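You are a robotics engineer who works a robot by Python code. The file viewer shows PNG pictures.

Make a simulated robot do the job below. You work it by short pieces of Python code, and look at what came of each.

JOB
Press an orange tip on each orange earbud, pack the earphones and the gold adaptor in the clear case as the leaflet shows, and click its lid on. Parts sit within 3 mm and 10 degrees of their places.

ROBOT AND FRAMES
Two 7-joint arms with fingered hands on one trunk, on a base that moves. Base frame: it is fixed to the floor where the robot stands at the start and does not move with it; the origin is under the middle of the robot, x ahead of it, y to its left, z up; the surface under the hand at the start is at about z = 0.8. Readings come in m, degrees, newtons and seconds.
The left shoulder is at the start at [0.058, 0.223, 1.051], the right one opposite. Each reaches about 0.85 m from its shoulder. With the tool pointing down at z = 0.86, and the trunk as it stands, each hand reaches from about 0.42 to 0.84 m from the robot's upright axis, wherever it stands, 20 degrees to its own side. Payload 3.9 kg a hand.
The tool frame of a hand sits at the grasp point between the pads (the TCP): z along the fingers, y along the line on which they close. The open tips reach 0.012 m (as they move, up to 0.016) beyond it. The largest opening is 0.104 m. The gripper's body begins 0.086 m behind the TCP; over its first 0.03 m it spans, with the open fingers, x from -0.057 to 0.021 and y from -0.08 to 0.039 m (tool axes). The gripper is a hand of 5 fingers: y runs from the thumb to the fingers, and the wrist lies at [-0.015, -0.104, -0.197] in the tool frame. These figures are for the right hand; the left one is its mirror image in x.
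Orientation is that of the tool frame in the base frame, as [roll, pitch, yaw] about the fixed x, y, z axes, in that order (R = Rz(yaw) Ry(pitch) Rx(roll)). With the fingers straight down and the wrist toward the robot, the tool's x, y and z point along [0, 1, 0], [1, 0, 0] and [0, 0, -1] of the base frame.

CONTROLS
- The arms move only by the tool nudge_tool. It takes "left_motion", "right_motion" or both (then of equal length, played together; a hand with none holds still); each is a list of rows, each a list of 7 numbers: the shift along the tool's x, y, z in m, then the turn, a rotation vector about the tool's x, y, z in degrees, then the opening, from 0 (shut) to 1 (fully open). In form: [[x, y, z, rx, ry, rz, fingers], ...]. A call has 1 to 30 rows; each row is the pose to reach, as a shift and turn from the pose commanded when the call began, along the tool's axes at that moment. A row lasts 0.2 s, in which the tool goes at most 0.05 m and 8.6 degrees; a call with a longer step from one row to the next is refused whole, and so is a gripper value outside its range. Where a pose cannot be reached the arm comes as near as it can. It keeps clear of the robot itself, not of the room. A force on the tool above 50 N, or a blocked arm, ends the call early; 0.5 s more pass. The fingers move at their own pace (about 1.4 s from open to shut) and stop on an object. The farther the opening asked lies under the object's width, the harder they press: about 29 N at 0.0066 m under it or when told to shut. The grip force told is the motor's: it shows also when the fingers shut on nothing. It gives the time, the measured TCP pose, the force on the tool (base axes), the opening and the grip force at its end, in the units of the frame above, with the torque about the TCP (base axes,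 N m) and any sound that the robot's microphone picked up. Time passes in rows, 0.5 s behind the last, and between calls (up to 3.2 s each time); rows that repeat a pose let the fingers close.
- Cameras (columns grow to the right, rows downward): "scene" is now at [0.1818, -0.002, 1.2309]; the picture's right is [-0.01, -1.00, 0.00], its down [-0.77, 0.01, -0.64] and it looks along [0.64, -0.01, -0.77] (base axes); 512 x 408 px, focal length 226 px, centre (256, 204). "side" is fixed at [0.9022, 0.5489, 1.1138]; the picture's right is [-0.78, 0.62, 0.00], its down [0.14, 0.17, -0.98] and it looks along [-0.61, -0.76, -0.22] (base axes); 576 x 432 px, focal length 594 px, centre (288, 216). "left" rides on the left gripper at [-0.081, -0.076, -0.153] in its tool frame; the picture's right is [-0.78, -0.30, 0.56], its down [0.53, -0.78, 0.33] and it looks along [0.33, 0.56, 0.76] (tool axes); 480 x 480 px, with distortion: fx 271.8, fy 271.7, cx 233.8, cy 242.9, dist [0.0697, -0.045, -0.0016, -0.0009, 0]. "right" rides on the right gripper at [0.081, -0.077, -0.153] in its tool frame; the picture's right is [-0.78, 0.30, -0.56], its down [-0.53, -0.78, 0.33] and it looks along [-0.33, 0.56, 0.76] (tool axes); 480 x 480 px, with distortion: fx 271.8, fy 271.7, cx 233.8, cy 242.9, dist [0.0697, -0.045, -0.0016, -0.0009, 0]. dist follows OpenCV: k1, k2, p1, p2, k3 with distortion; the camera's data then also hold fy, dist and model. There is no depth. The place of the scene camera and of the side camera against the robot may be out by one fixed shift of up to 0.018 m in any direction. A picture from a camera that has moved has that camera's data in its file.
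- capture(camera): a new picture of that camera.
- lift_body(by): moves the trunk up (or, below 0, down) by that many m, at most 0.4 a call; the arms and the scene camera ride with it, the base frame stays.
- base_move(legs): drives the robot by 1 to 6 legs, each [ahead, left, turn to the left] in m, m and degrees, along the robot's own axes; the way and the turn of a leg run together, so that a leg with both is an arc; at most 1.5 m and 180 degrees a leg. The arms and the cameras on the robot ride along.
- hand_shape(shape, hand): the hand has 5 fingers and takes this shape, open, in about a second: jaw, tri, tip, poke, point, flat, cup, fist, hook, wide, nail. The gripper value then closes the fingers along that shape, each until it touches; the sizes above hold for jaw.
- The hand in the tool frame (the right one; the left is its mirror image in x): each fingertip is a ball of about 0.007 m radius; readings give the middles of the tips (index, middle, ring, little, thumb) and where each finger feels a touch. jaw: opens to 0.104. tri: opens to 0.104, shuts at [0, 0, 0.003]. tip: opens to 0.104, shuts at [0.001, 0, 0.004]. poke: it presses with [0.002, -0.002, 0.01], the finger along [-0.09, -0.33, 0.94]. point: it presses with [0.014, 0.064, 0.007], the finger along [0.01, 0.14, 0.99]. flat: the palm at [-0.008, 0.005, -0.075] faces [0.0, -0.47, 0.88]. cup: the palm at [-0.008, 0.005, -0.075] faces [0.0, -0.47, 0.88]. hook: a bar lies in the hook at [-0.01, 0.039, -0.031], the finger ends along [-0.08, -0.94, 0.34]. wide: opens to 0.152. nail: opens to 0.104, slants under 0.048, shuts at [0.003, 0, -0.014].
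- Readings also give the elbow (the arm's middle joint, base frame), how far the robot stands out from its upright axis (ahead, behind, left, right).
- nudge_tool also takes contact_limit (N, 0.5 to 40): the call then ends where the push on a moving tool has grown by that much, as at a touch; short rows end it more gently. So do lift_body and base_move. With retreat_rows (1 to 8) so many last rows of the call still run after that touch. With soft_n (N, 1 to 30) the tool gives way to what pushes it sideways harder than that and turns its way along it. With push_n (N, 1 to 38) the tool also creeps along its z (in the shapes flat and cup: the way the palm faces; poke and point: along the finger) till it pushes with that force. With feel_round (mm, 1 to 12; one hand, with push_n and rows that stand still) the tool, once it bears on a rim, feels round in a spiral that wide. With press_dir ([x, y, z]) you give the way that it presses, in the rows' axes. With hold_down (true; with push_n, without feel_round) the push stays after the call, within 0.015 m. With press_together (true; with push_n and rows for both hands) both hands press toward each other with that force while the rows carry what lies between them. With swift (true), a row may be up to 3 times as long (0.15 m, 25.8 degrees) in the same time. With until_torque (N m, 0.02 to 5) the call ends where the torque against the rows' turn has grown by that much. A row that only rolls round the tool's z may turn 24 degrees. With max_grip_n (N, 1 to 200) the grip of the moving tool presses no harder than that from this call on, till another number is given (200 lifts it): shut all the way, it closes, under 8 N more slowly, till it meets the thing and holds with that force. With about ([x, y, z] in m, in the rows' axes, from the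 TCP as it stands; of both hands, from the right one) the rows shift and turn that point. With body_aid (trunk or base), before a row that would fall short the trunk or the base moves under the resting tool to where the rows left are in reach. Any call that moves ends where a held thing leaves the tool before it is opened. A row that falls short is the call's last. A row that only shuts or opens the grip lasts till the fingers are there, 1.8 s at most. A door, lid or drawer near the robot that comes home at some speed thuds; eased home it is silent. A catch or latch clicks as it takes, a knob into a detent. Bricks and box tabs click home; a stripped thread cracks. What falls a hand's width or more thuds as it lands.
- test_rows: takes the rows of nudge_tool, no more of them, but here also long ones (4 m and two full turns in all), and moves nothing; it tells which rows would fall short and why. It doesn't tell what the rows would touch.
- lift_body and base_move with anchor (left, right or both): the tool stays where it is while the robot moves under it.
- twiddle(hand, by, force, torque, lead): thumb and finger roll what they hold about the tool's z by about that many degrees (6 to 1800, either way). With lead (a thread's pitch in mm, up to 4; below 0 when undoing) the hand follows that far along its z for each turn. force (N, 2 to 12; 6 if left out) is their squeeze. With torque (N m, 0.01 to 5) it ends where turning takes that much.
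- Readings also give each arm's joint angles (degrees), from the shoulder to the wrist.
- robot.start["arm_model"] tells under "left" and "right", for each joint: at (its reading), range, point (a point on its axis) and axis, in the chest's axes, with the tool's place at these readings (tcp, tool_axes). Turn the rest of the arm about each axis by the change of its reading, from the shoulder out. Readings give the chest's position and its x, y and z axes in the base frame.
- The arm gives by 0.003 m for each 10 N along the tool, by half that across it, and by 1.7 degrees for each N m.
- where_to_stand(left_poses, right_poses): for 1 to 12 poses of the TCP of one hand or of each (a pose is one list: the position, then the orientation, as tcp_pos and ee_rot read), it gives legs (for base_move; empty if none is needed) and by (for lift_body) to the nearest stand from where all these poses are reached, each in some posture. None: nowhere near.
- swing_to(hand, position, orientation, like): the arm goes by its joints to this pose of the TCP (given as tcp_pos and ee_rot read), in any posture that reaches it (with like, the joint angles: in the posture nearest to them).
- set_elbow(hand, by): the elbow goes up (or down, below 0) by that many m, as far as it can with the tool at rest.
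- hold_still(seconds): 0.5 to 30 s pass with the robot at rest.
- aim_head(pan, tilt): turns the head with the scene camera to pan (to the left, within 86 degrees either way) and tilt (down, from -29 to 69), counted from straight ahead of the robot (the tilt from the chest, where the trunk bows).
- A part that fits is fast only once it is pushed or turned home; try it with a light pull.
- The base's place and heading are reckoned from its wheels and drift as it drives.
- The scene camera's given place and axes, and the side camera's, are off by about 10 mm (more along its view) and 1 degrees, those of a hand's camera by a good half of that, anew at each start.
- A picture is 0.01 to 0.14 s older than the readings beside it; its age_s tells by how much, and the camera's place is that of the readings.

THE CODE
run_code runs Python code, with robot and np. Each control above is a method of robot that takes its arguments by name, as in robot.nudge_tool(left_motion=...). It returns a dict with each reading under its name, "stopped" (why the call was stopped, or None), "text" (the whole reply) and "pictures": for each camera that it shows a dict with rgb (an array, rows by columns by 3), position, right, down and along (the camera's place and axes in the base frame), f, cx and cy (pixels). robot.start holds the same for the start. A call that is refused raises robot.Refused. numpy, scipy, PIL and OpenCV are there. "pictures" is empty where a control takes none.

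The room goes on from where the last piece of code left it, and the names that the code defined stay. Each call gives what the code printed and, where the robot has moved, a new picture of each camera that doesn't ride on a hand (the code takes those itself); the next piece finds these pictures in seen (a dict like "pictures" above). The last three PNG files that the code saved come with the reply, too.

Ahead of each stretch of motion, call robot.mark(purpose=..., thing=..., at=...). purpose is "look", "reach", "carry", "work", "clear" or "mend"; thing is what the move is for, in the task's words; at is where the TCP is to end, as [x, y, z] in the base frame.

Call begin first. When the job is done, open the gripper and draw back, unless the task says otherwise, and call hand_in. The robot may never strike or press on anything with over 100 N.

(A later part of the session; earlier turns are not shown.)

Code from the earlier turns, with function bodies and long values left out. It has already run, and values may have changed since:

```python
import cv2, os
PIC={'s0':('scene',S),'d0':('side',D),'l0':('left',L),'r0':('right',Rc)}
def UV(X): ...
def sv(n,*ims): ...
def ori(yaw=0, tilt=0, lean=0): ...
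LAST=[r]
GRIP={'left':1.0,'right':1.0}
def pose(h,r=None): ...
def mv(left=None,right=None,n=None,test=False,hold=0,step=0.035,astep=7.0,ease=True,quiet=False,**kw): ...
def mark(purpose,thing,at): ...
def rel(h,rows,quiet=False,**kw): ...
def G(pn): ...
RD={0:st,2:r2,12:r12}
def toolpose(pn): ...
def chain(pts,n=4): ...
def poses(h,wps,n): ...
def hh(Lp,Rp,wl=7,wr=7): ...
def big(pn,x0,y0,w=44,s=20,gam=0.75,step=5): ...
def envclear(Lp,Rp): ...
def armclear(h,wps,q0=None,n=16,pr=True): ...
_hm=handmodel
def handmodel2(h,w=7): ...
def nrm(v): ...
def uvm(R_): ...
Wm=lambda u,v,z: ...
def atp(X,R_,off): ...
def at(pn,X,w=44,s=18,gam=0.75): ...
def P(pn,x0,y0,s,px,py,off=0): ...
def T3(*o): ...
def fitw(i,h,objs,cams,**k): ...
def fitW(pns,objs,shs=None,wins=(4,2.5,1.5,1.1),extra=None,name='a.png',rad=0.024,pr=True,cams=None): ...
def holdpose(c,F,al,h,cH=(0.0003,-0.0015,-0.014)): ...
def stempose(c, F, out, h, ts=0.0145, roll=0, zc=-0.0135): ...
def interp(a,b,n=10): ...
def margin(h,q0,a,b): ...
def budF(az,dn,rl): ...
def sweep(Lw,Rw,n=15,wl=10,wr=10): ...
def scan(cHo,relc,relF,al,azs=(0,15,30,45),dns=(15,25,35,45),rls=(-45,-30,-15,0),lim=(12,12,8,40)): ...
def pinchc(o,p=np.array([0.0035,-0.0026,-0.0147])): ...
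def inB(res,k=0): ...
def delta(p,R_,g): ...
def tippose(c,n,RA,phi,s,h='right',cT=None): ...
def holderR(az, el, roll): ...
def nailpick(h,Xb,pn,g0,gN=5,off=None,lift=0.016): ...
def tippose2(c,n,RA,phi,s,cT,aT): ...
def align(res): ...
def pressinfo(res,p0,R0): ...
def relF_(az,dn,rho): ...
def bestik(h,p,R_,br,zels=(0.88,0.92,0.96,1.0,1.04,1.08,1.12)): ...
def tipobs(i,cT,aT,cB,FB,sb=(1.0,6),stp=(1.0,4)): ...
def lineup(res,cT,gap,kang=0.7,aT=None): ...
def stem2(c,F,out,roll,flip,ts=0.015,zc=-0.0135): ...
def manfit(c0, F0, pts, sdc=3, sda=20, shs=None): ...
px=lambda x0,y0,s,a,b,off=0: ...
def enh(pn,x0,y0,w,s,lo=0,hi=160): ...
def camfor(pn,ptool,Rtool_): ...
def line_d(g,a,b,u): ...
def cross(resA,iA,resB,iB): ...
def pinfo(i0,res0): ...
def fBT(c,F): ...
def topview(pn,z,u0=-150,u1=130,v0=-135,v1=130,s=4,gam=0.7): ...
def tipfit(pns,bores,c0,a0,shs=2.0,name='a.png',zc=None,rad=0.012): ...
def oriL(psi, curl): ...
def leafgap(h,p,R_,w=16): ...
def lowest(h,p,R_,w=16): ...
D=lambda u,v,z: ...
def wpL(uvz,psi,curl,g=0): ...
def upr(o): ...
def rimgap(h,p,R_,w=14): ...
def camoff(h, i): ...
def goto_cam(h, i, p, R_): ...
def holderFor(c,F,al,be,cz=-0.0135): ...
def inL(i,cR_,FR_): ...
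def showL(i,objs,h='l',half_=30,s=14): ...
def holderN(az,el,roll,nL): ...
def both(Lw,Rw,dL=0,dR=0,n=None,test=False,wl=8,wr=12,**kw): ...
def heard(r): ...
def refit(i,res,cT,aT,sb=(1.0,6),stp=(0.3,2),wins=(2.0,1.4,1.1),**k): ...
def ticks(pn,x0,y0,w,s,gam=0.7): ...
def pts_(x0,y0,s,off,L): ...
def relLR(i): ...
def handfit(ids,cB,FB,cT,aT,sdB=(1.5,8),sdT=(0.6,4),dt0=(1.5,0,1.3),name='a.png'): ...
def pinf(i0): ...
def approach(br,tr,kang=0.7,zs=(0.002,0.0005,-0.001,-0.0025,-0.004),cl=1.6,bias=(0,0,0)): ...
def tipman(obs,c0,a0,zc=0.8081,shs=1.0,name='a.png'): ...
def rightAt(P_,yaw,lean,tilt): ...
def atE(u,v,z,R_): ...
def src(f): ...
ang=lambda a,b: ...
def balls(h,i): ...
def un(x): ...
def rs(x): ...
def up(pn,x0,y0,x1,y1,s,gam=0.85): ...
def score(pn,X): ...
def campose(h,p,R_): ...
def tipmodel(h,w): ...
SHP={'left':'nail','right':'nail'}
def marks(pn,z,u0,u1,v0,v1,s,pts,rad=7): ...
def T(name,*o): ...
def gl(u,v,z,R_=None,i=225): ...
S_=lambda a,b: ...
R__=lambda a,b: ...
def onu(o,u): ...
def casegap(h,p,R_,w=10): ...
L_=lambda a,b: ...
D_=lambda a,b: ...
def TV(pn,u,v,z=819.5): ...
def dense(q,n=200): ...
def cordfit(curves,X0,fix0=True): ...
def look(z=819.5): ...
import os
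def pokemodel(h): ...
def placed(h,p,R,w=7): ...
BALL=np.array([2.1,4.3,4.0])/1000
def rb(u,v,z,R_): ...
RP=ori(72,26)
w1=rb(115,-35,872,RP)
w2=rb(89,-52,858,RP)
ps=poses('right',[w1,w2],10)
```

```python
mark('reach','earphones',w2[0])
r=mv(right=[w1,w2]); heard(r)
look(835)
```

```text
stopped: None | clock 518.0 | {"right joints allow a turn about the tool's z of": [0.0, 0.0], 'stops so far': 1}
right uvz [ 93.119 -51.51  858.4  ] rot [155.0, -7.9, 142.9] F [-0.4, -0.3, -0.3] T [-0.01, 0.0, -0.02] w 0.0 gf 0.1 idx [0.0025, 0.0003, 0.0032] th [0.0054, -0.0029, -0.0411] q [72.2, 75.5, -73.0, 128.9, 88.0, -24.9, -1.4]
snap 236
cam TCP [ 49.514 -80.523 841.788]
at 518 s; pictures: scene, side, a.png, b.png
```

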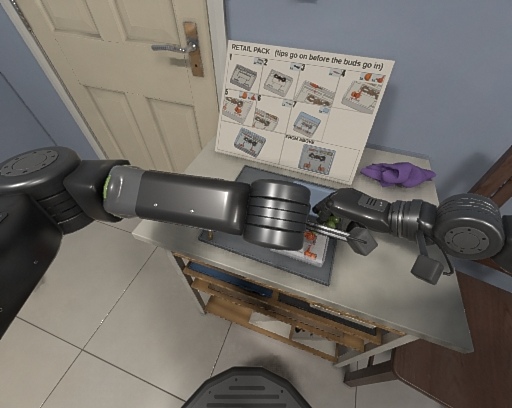

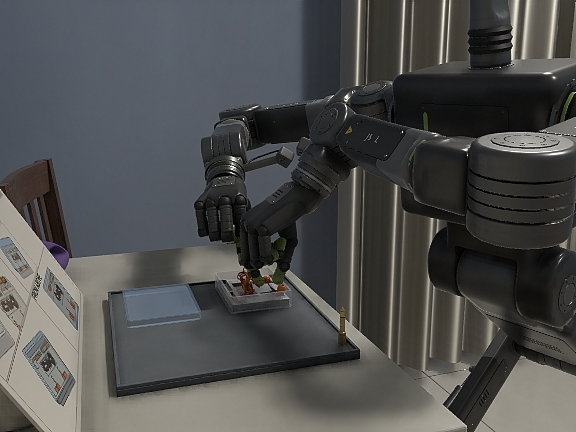

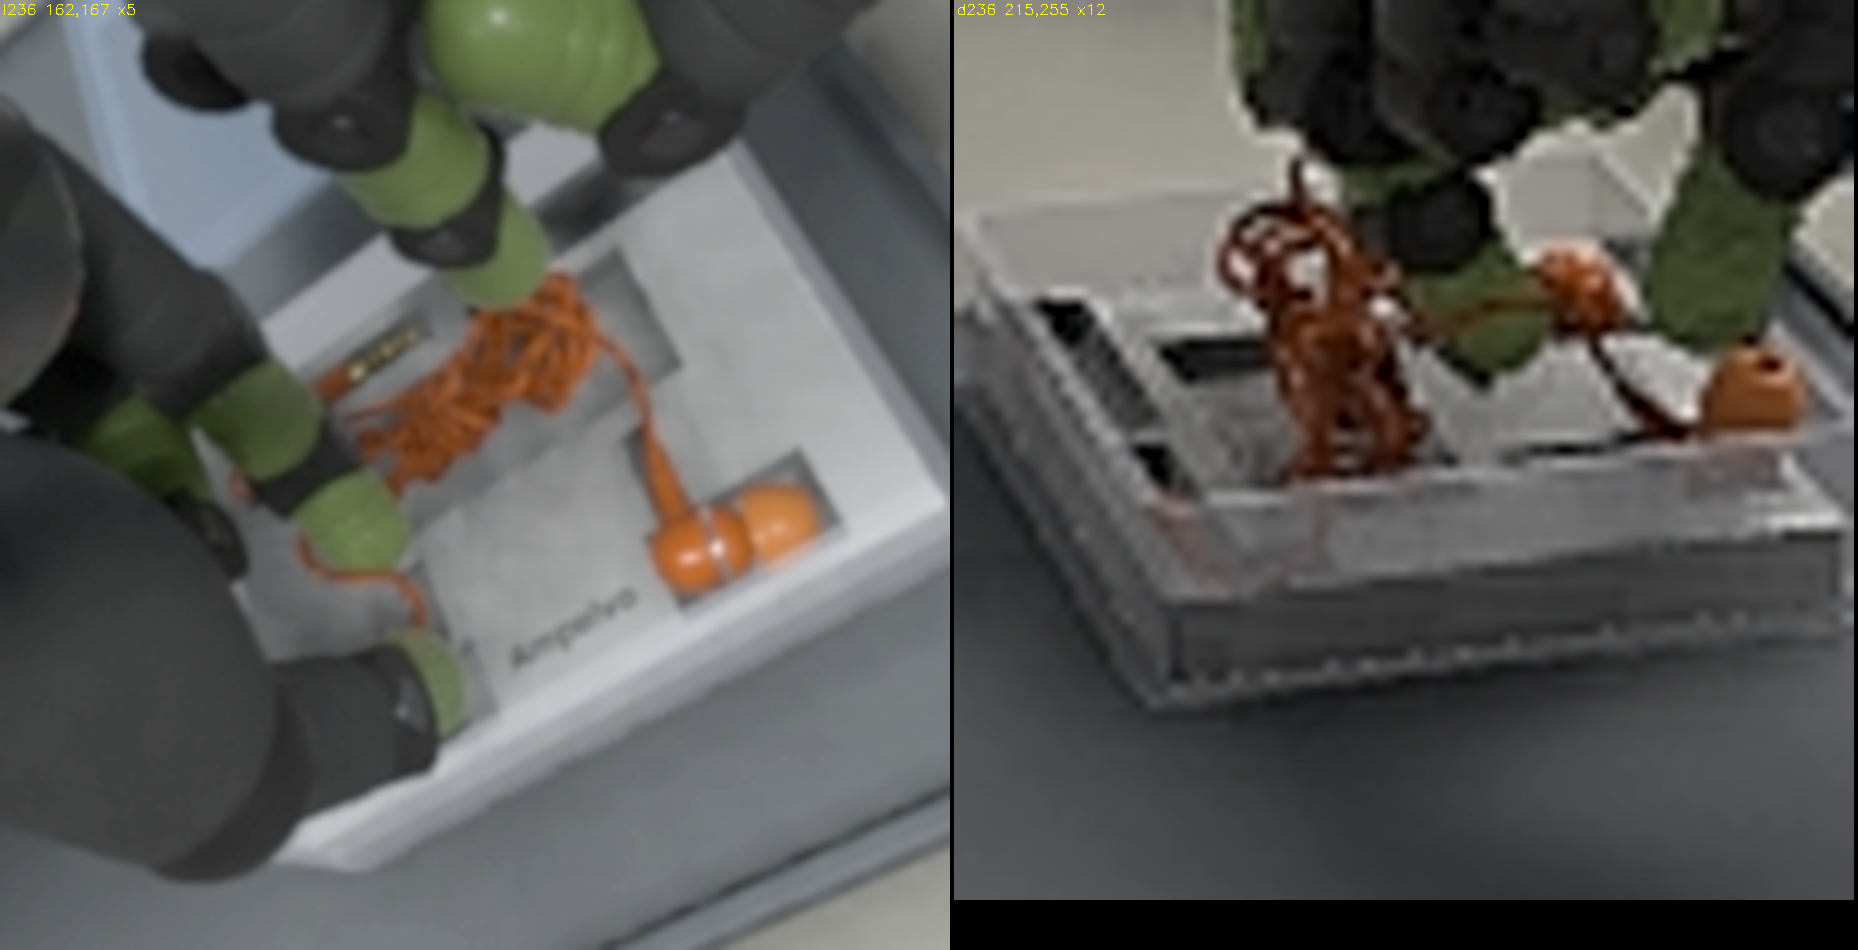

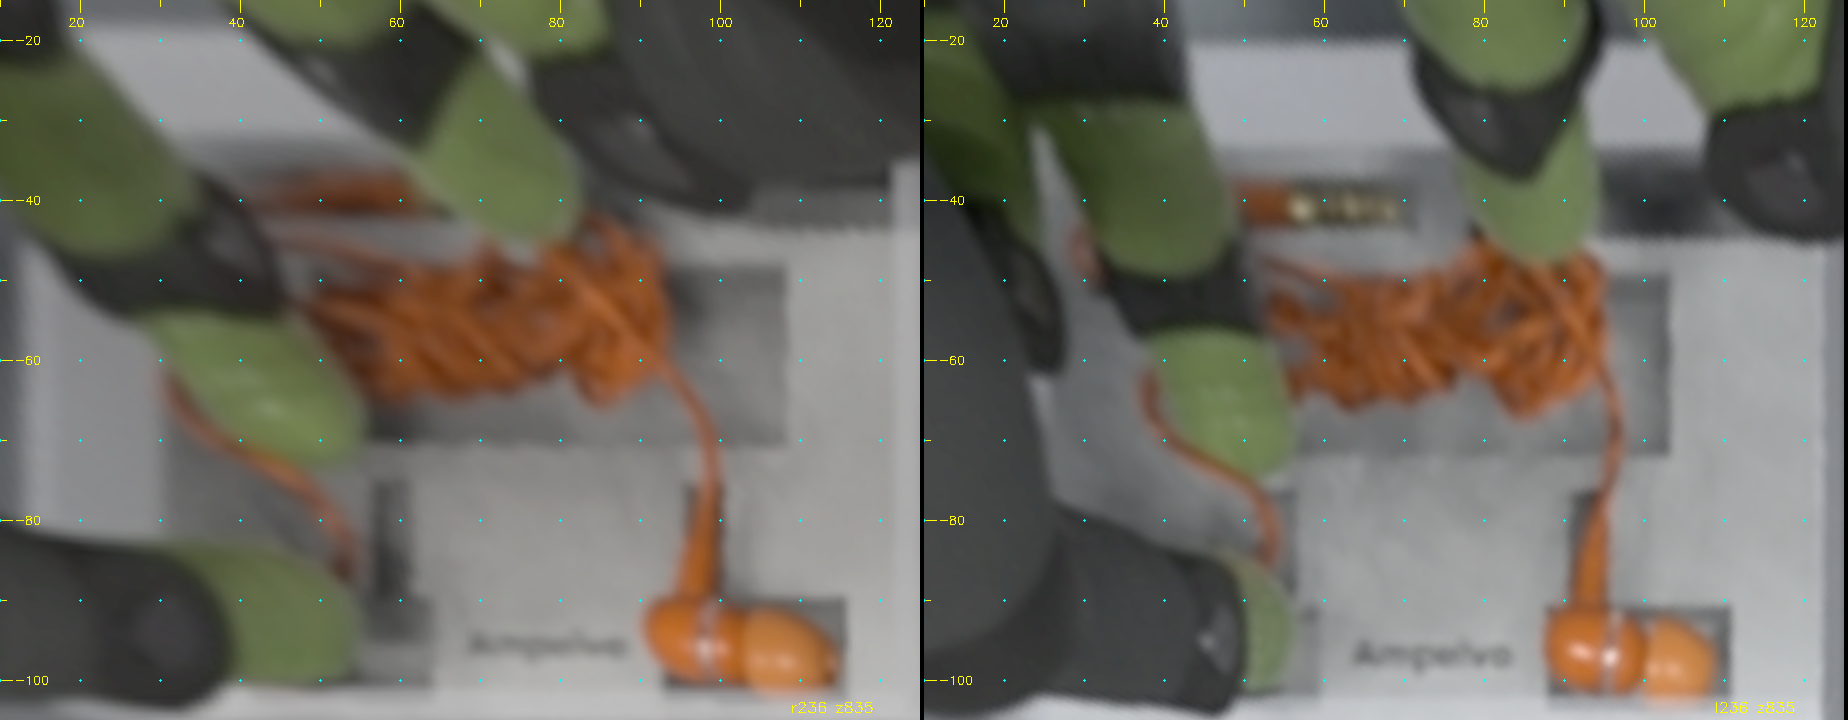

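```python
BALL=np.array(LAST[0]['right_fingertips'][0]); p,R_=pose('right'); print('ball',UV(p+R_@BALL)*1000)
pc,Rc=toolpose('r236'); print('ball cam',UV(pc+Rc@BALL)*1000)
T3(TV('l236',86.5,-40.3,835),TV('r236',75,-37.5,835))
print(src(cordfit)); 
sv('a.png',topview('r236',842,65,115,-100,-35,14),topview('l236',842,65,115,-100,-35,14))
```

```text
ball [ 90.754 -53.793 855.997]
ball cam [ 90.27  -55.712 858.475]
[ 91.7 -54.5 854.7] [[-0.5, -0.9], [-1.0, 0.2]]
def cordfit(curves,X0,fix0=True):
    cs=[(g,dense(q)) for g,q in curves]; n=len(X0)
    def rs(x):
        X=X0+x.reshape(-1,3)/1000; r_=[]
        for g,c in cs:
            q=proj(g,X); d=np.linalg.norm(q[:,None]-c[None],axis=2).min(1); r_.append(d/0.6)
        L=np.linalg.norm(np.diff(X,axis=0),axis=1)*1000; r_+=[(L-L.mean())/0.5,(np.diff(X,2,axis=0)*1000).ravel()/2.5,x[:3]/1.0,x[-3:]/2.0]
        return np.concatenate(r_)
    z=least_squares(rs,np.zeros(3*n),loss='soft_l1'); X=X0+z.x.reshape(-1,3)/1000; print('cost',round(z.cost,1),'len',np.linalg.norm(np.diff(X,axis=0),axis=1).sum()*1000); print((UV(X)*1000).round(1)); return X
at 518 s; pictures: a.png
```

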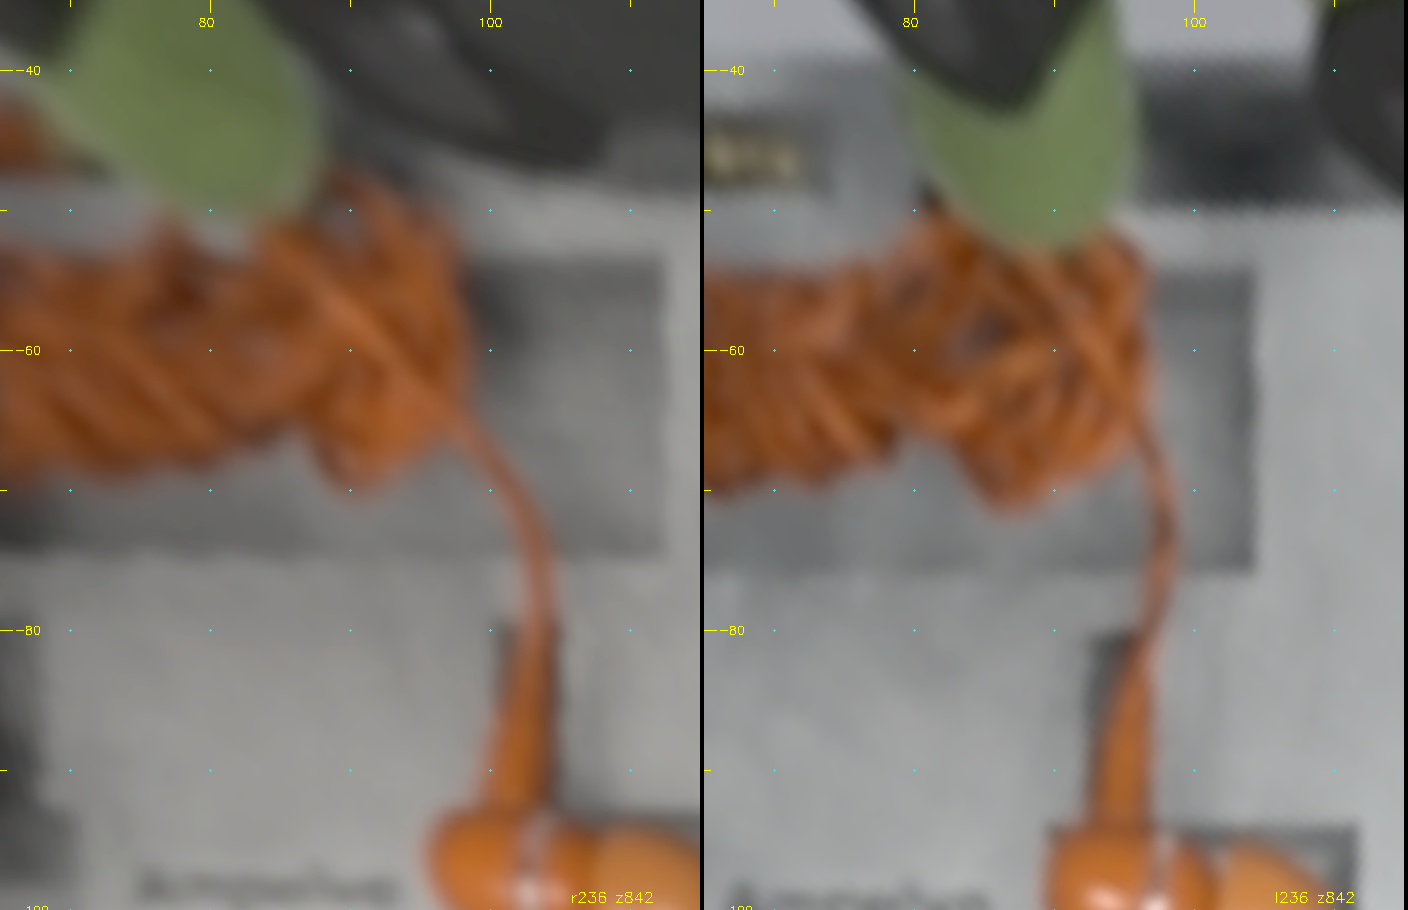

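```python
p,R_=pose('right')
wa=(p+D(-2.5,-1,-7),RP,1.0); wb=(p+D(-1,2,-19),RP,1.0)
mark('work','earphones',wb[0])
r=mv(right=[wa,wb],n=6,contact_limit=1.5); heard(r)
look(825)
```

```text
stopped: None | clock 519.5 | {"right joints allow a turn about the tool's z of": [0.0, 0.0], 'stops so far': 1}
right uvz [ 94.929 -50.078 840.5  ] rot [155.4, -7.7, 142.9] F [0.1, -0.1, -0.2] T [0.02, -0.04, 0.01] w 0.0 gf 0.1 idx [0.0025, 0.0014, 0.0032] th [0.0054, -0.0029, -0.0411] q [70.3, 74.9, -74.0, 127.7, 86.9, -23.3, -3.0]
snap 237
cam TCP [ 49.657 -80.541 841.799]
at 520 s; pictures: scene, side, a.png, b.png
```

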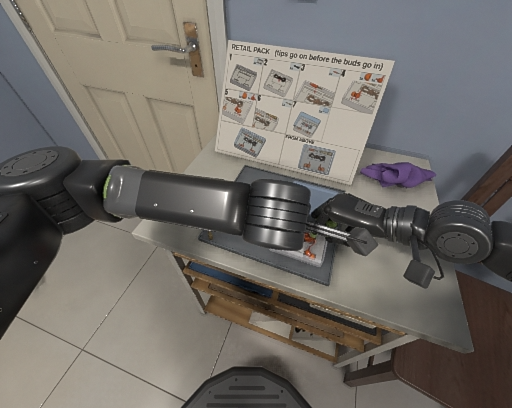

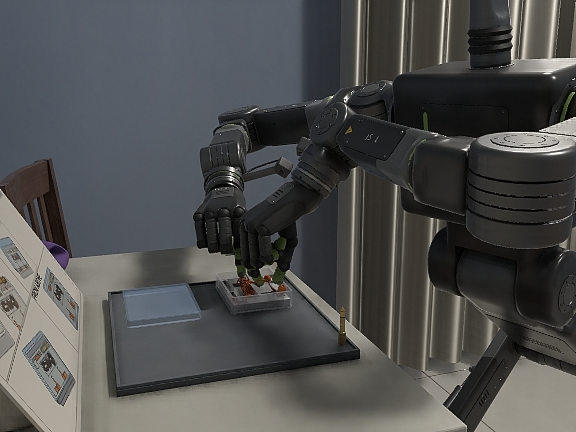

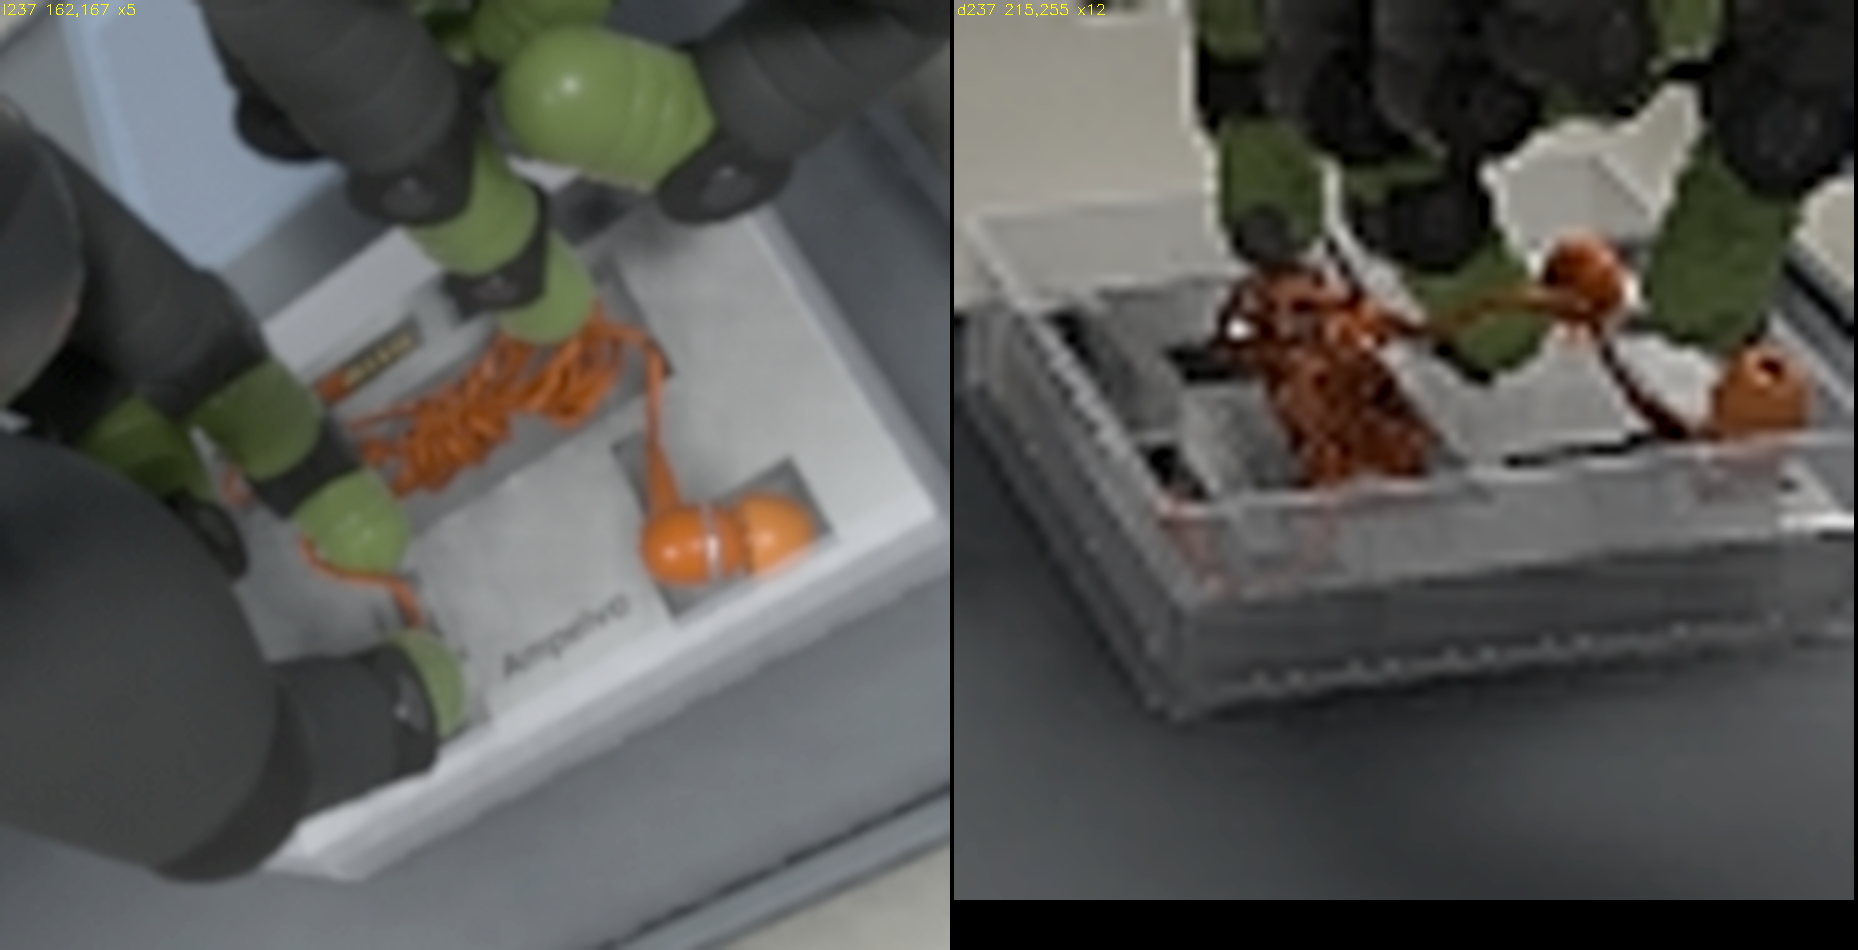

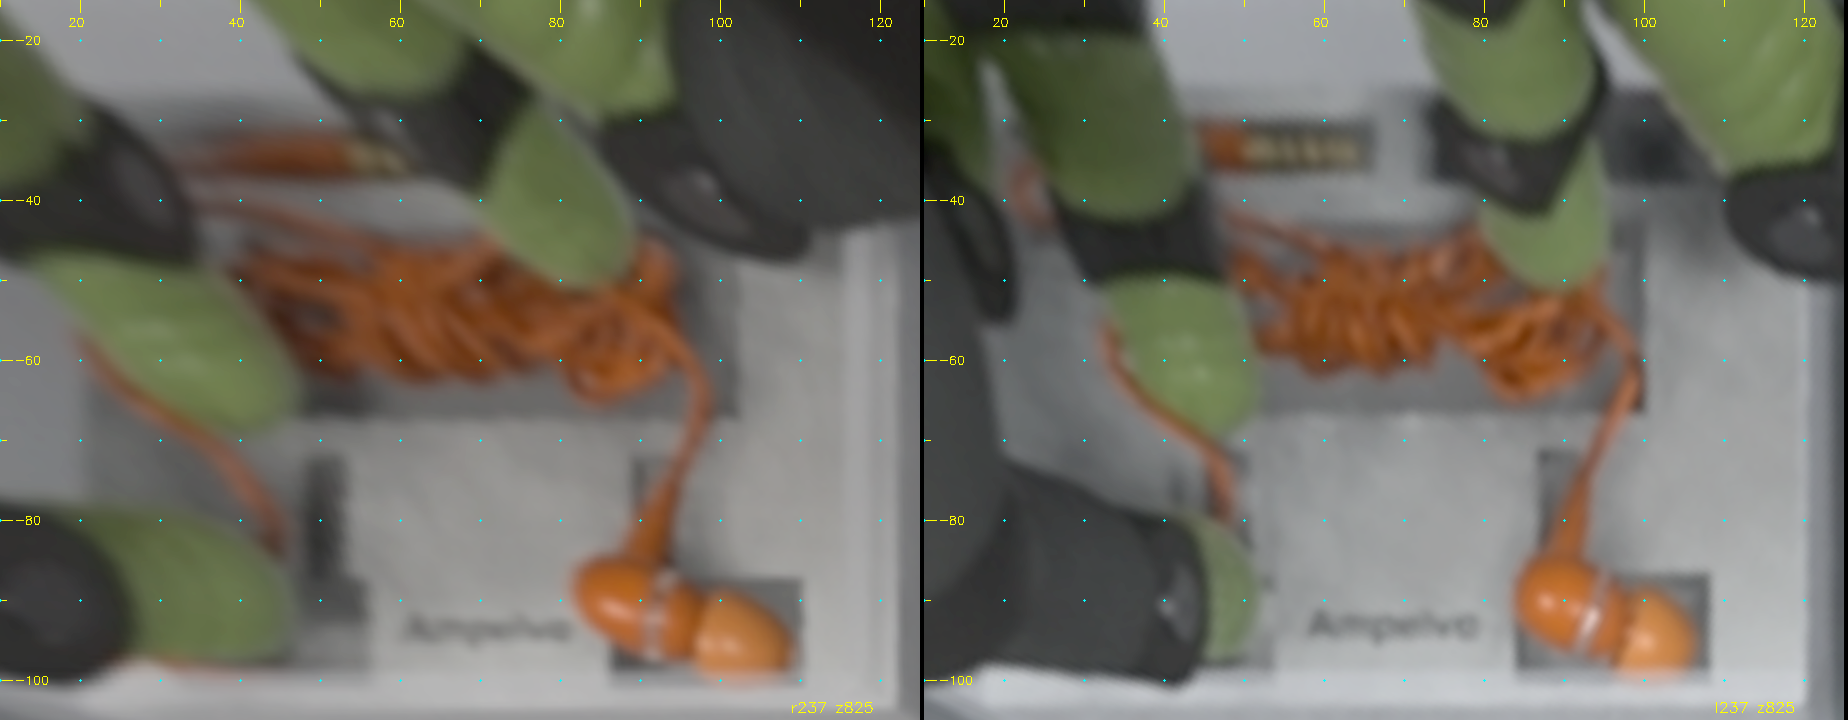

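```python
sv('a.png',ticks('d225',215,255,75,12,0.9),ticks('d237',215,255,75,12,0.9))
sv('b.png',topview('l225',819.5,10,125,-105,-15,8),topview('l237',819.5,10,125,-105,-15,8))
p,R_=pose('right');BALL=np.array(LAST[0]['right_fingertips'][0]); print('ball',UV(p+R_@BALL)*1000)
pc,Rc=toolpose('r237'); print('ball cam',UV(pc+Rc@BALL)*1000)
print(LAST[0]['text'])
```

```text
ball [ 91.643 -52.018 838.529]
ball cam [ 90.132 -53.53  838.895]
clock: 519.5
left_tcp_pos: [0.4199, -0.0954, 0.8412]
left_ee_rot: [179.9, -0.1, 69.3]
left_wrist_force: [0.7, 0.1, -0.5]
left_wrist_torque: [0.0, 0.02, -0.04]
left_grip_width: 0.0116
left_grasp_force: 0.0
left_shape: tip
left_fingertips: [[-0.0005, 0.0126, 0.0044], [0.0093, -0.0045, -0.0469], [0.0253, -0.0068, -0.055], [0.0369, -0.008, -0.0616], [0.0005, -0.0134, 0.003]]
left_joint angles: [92.7, 8.9, -86.6, 113.9, 48.0, -90.3, 82.2]
left_elbow: [0.3812, 0.2531, 1.012]
right_tcp_pos: [0.4316, -0.1491, 0.8405]
right_ee_rot: [155.4, -7.7, 142.9]
right_wrist_force: [0.1, -0.1, -0.2]
right_wrist_torque: [0.02, -0.04, 0.01]
right_grip_width: 0.0
right_grasp_force: 0.1
right_shape: poke
right_fingertips: [[0.0025, 0.0014, 0.0032], [-0.0086, -0.0031, -0.0472], [-0.0256, -0.0076, -0.0553], [-0.0377, -0.0076, -0.0619], [0.0054, -0.0029, -0.0411]]
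right_joint angles: [70.3, 74.9, -74.0, 127.7, 86.9, -23.3, -3.0]
right_elbow: [0.1496, -0.535, 1.0078]
right joints allow a turn about the tool's z of: [0.0, 0.0]
trunk travel left (down, up): [-0.177, 0.214]
robot x, y, heading: [-0.0, 0.0014, -0.2]
stands out: [0.482, 0.423, 0.313, 0.606]
chest position: [0.0202, -0.002, 1.0579]
chest axes: [[0.9862, 0.0003, -0.1658], [0.0, 1.0, 0.0018], [0.1658, -0.0018, 0.9862]]
head pan, tilt: [-0.6, 40.6]
stops so far: 1
at 520 s; pictures: a.png, b.png
```

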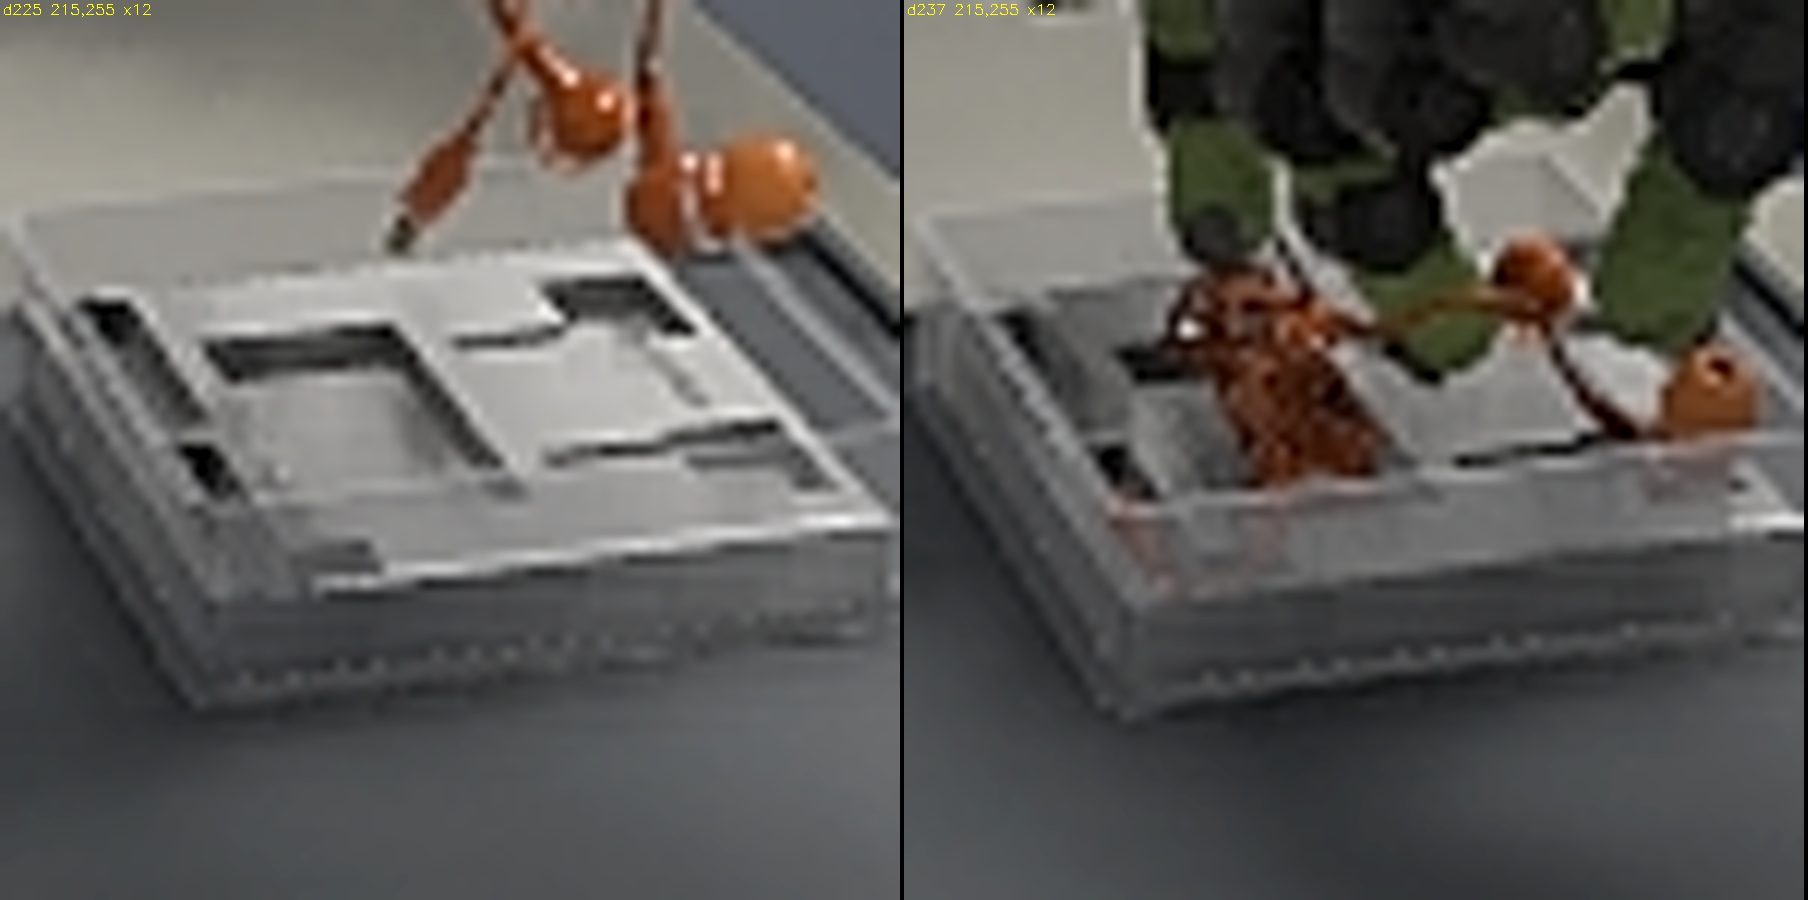

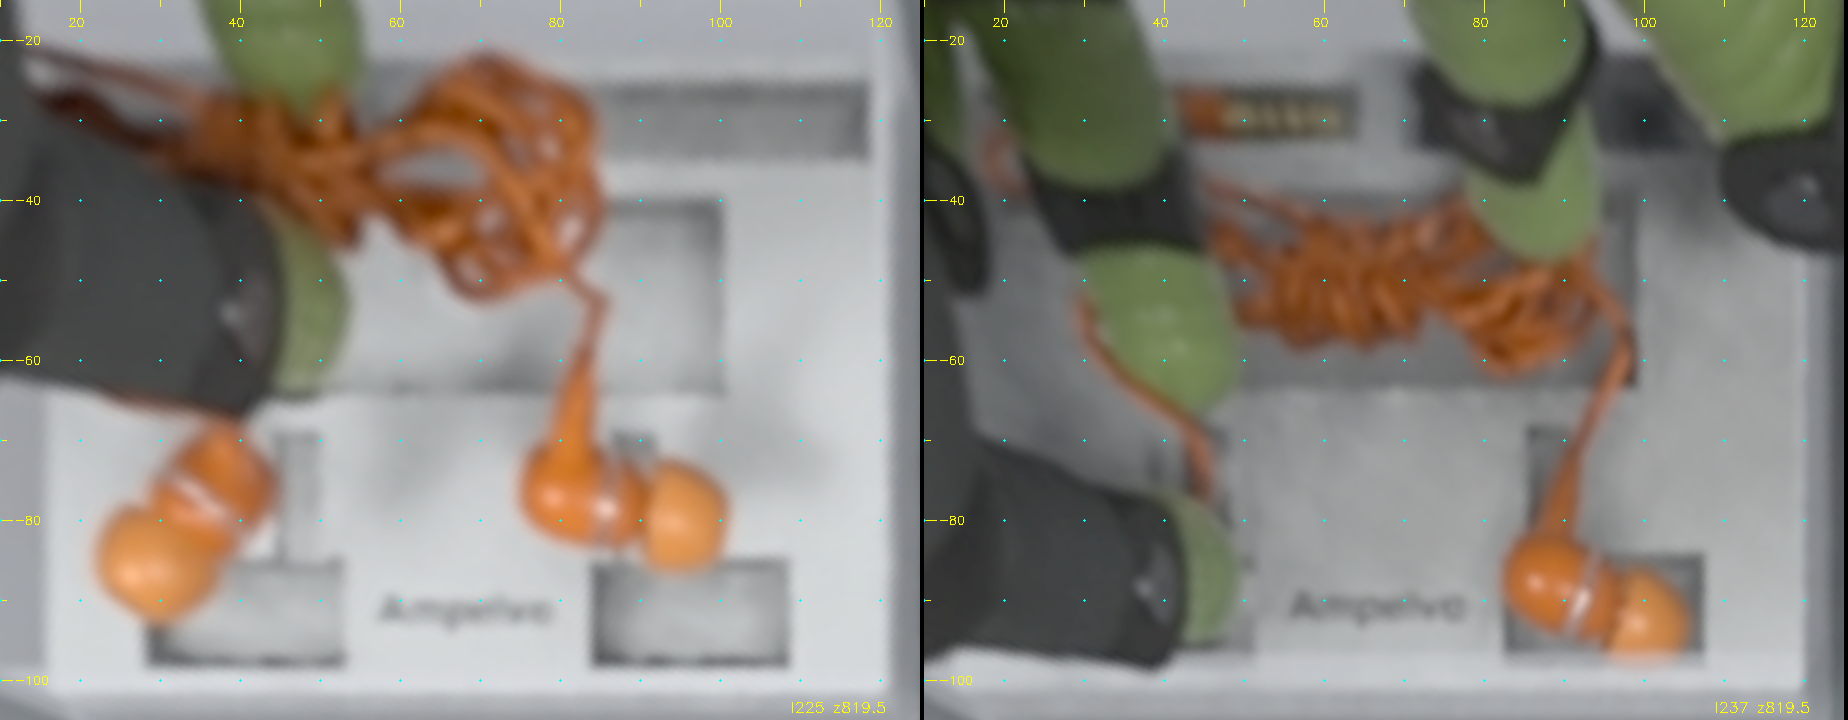

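```python
p,R_=pose('right')
mark('work','earphones',p+D(0,0,-6))
dn=(R_.T@np.array([0,0,-1.])).tolist()
try:
    r=rel('right',[[0,0,0,0,0,0,1.0]]*10,push_n=2,hold_down=True,press_dir=dn)
except robot.Refused as e:
    print('refused',e)
heard(r); print(r['text'][-600:])
look(825)
p,R_=pose('right');BALL=np.array(LAST[0]['right_fingertips'][0]); print('ball',UV(p+R_@BALL)*1000)
```

```text
stopped: None | clock 521.9 | {'left_mean force': [-0.1, -0.49, -0.06], 'right_mean force': [0.58, 0.07, 1.47], 'right_still pressing with': 2, 'right_touch': [[0.0044, -0.0032, 0.0084], None, None, None, None], "right joints allow a turn about the tool's z of": [0.0, 0.0], 'stops so far': 1}
right uvz [ 94.333 -50.196 838.   ] rot [155.2, -7.7, 142.9] F [0.3, 0.7, 2.9] T [0.06, -0.01, 0.02] w 0.0 gf 0.1 idx [0.0024, 0.0007, 0.003] th [0.0054, -0.0029, -0.0411] q [69.8, 74.8, -74.2, 127.4, 86.9, -22.9, -3.6]
56, -0.0076, -0.0553], [-0.0377, -0.0076, -0.0619], [0.0054, -0.0029, -0.0411]]
right_touch: [[0.0044, -0.0032, 0.0084], -, -, -, -]
right_joint angles: [69.8, 74.8, -74.2, 127.4, 86.9, -22.9, -3.6]
right_elbow: [0.1511, -0.5317, 1.0076]
right joints allow a turn about the tool's z of: [0.0, 0.0]
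trunk travel left (down, up): [-0.177, 0.214]
robot x, y, heading: [-0.0, 0.0014, -0.2]
stands out: [0.482, 0.423, 0.313, 0.606]
chest position: [0.0201, -0.0019, 1.0579]
chest axes: [[0.9862, 0.0003, -0.1656], [0.0, 1.0, 0.0017], [0.1656, -0.0017, 0.9862]]
head pan, tilt: [-0.6, 40.6]
stops so far: 1
snap 238
cam TCP [ 49.694 -80.505 841.798]
ball [ 91.753 -52.255 835.914]
at 522 s; pictures: scene, side, a.png, b.png
```

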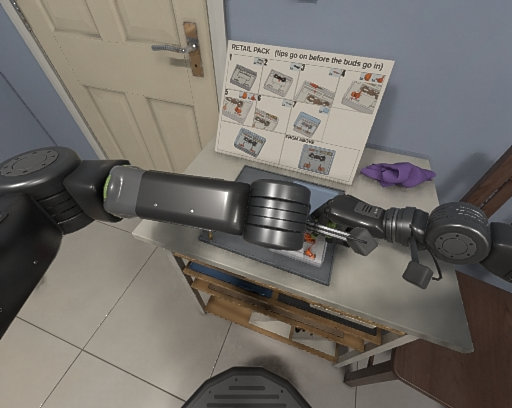

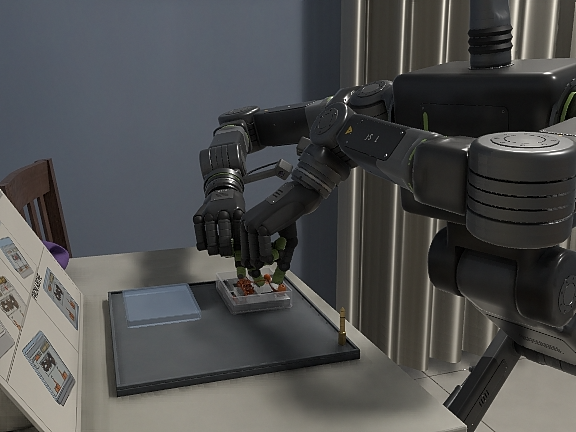

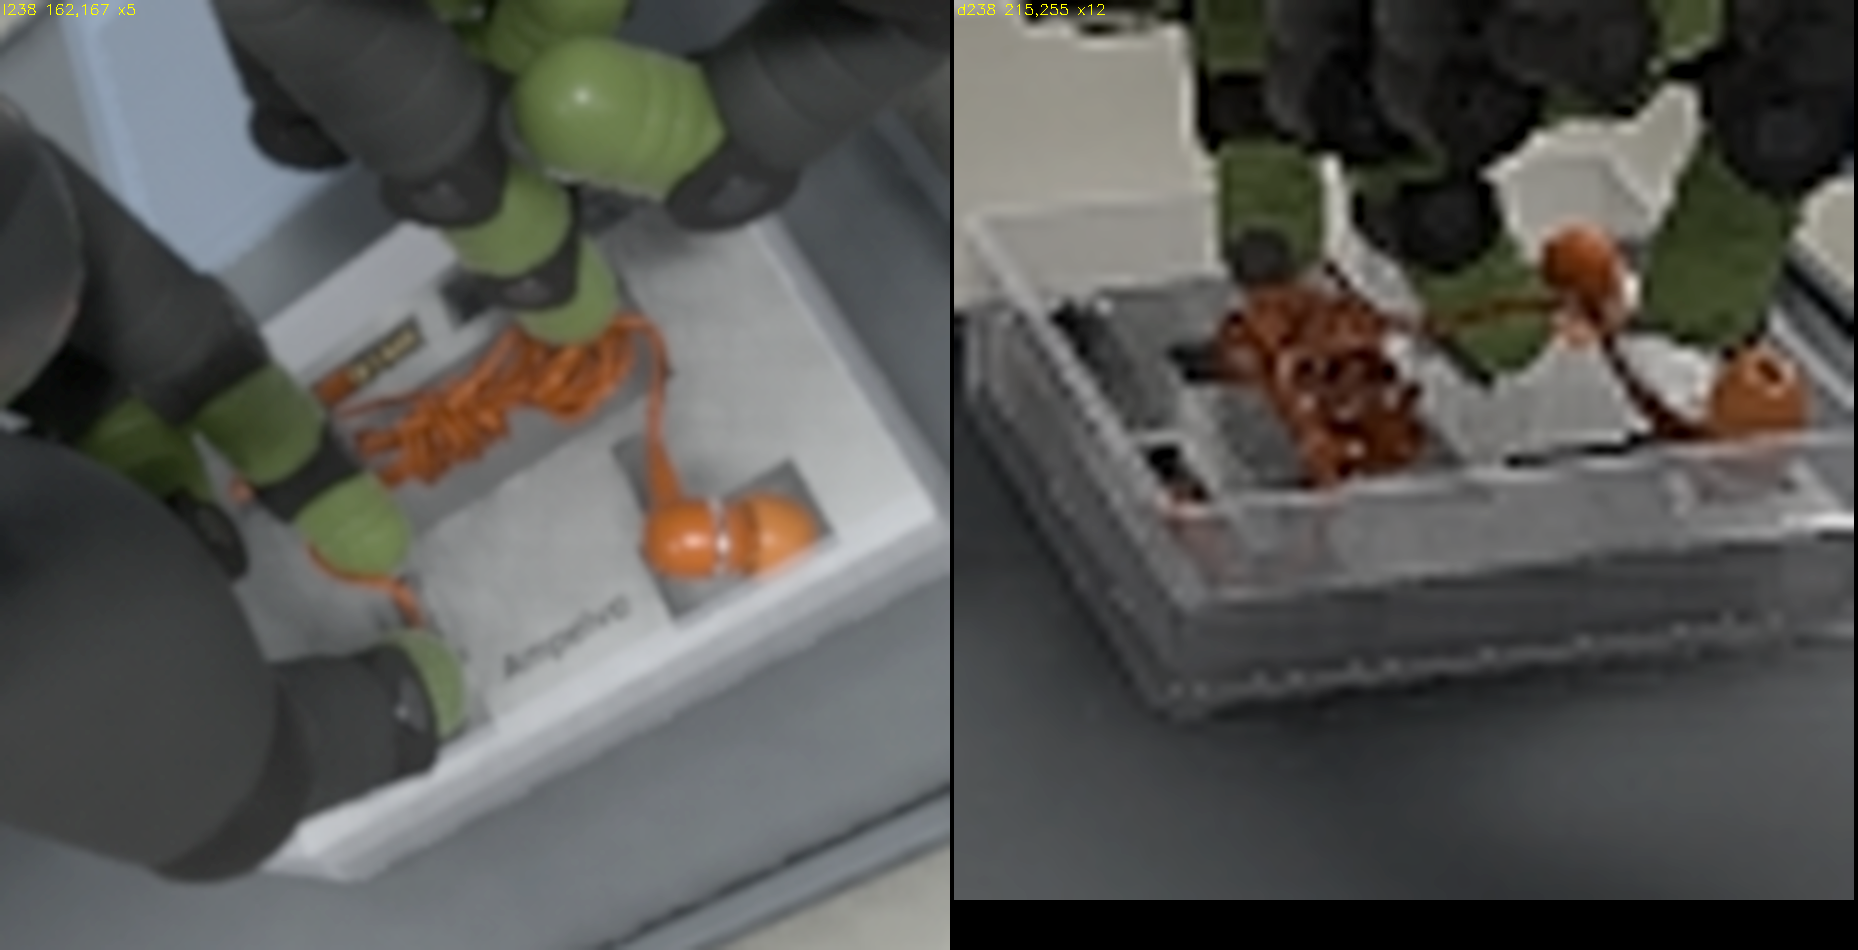

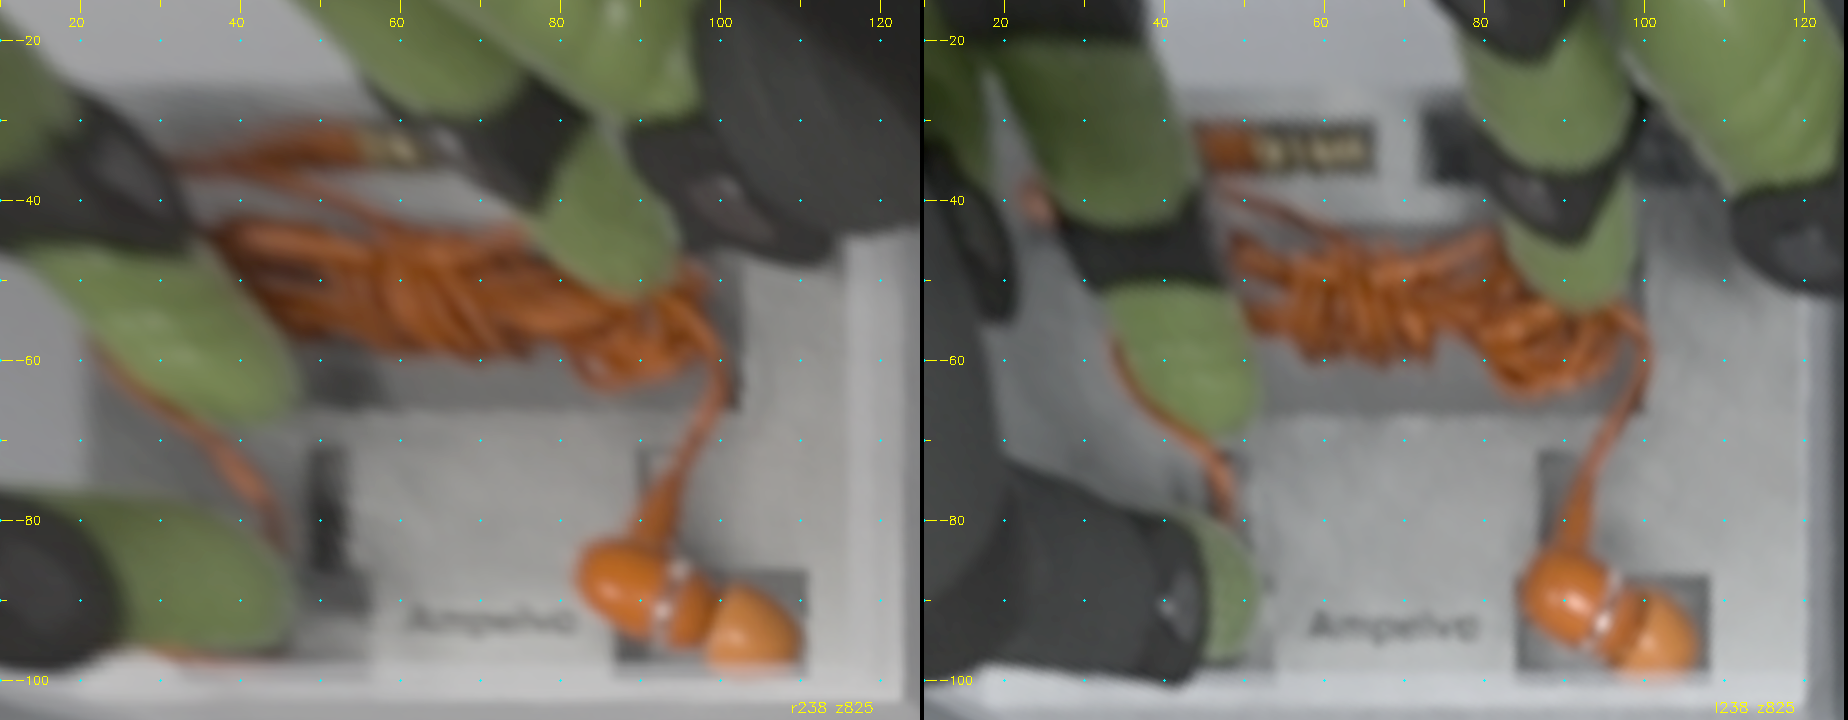

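```python
sv('a.png',ticks('d229',215,255,75,12,0.9),ticks('d238',215,255,75,12,0.9))
sv('b.png',topview('l229',825,10,125,-105,-15,8),topview('l231',825,10,125,-105,-15,8))
for i in range(226,239): print(i,(UV(toolpose('l%d'%i)[0])*1000).round(1),RD[i]['left_grip_width'],RD[i]['clock'])
```

```text
226 [ 73.1 -69.9 862.3] 0.0098 499.2
227 [ 73.4 -55.7 854.9] 0.0098 501.1
228 [ 74.8 -52.5 857.8] 0.0098 502.7
229 [ 80.6 -51.3 842.7] 0.0098 504.6
230 [ 70.5 -50.3 834.9] 0.0098 506.5
231 [ 69.2 -50.3 832.7] 0.018 508.8
232 [ 70.1 -49.5 873.1] 0.0102 511.5
233 [ 49.4 -80.5 841.9] 0.0116 514.4
234 [ 49.8 -80.6 841.9] 0.0116 516.1
235 [ 49.8 -80.6 841.9] 0.0116 516.1
236 [ 49.5 -80.5 841.8] 0.0116 518.0
237 [ 49.7 -80.5 841.8] 0.0116 519.5
238 [ 49.7 -80.5 841.8] 0.0104 521.9
at 522 s; pictures: a.png, b.png
```

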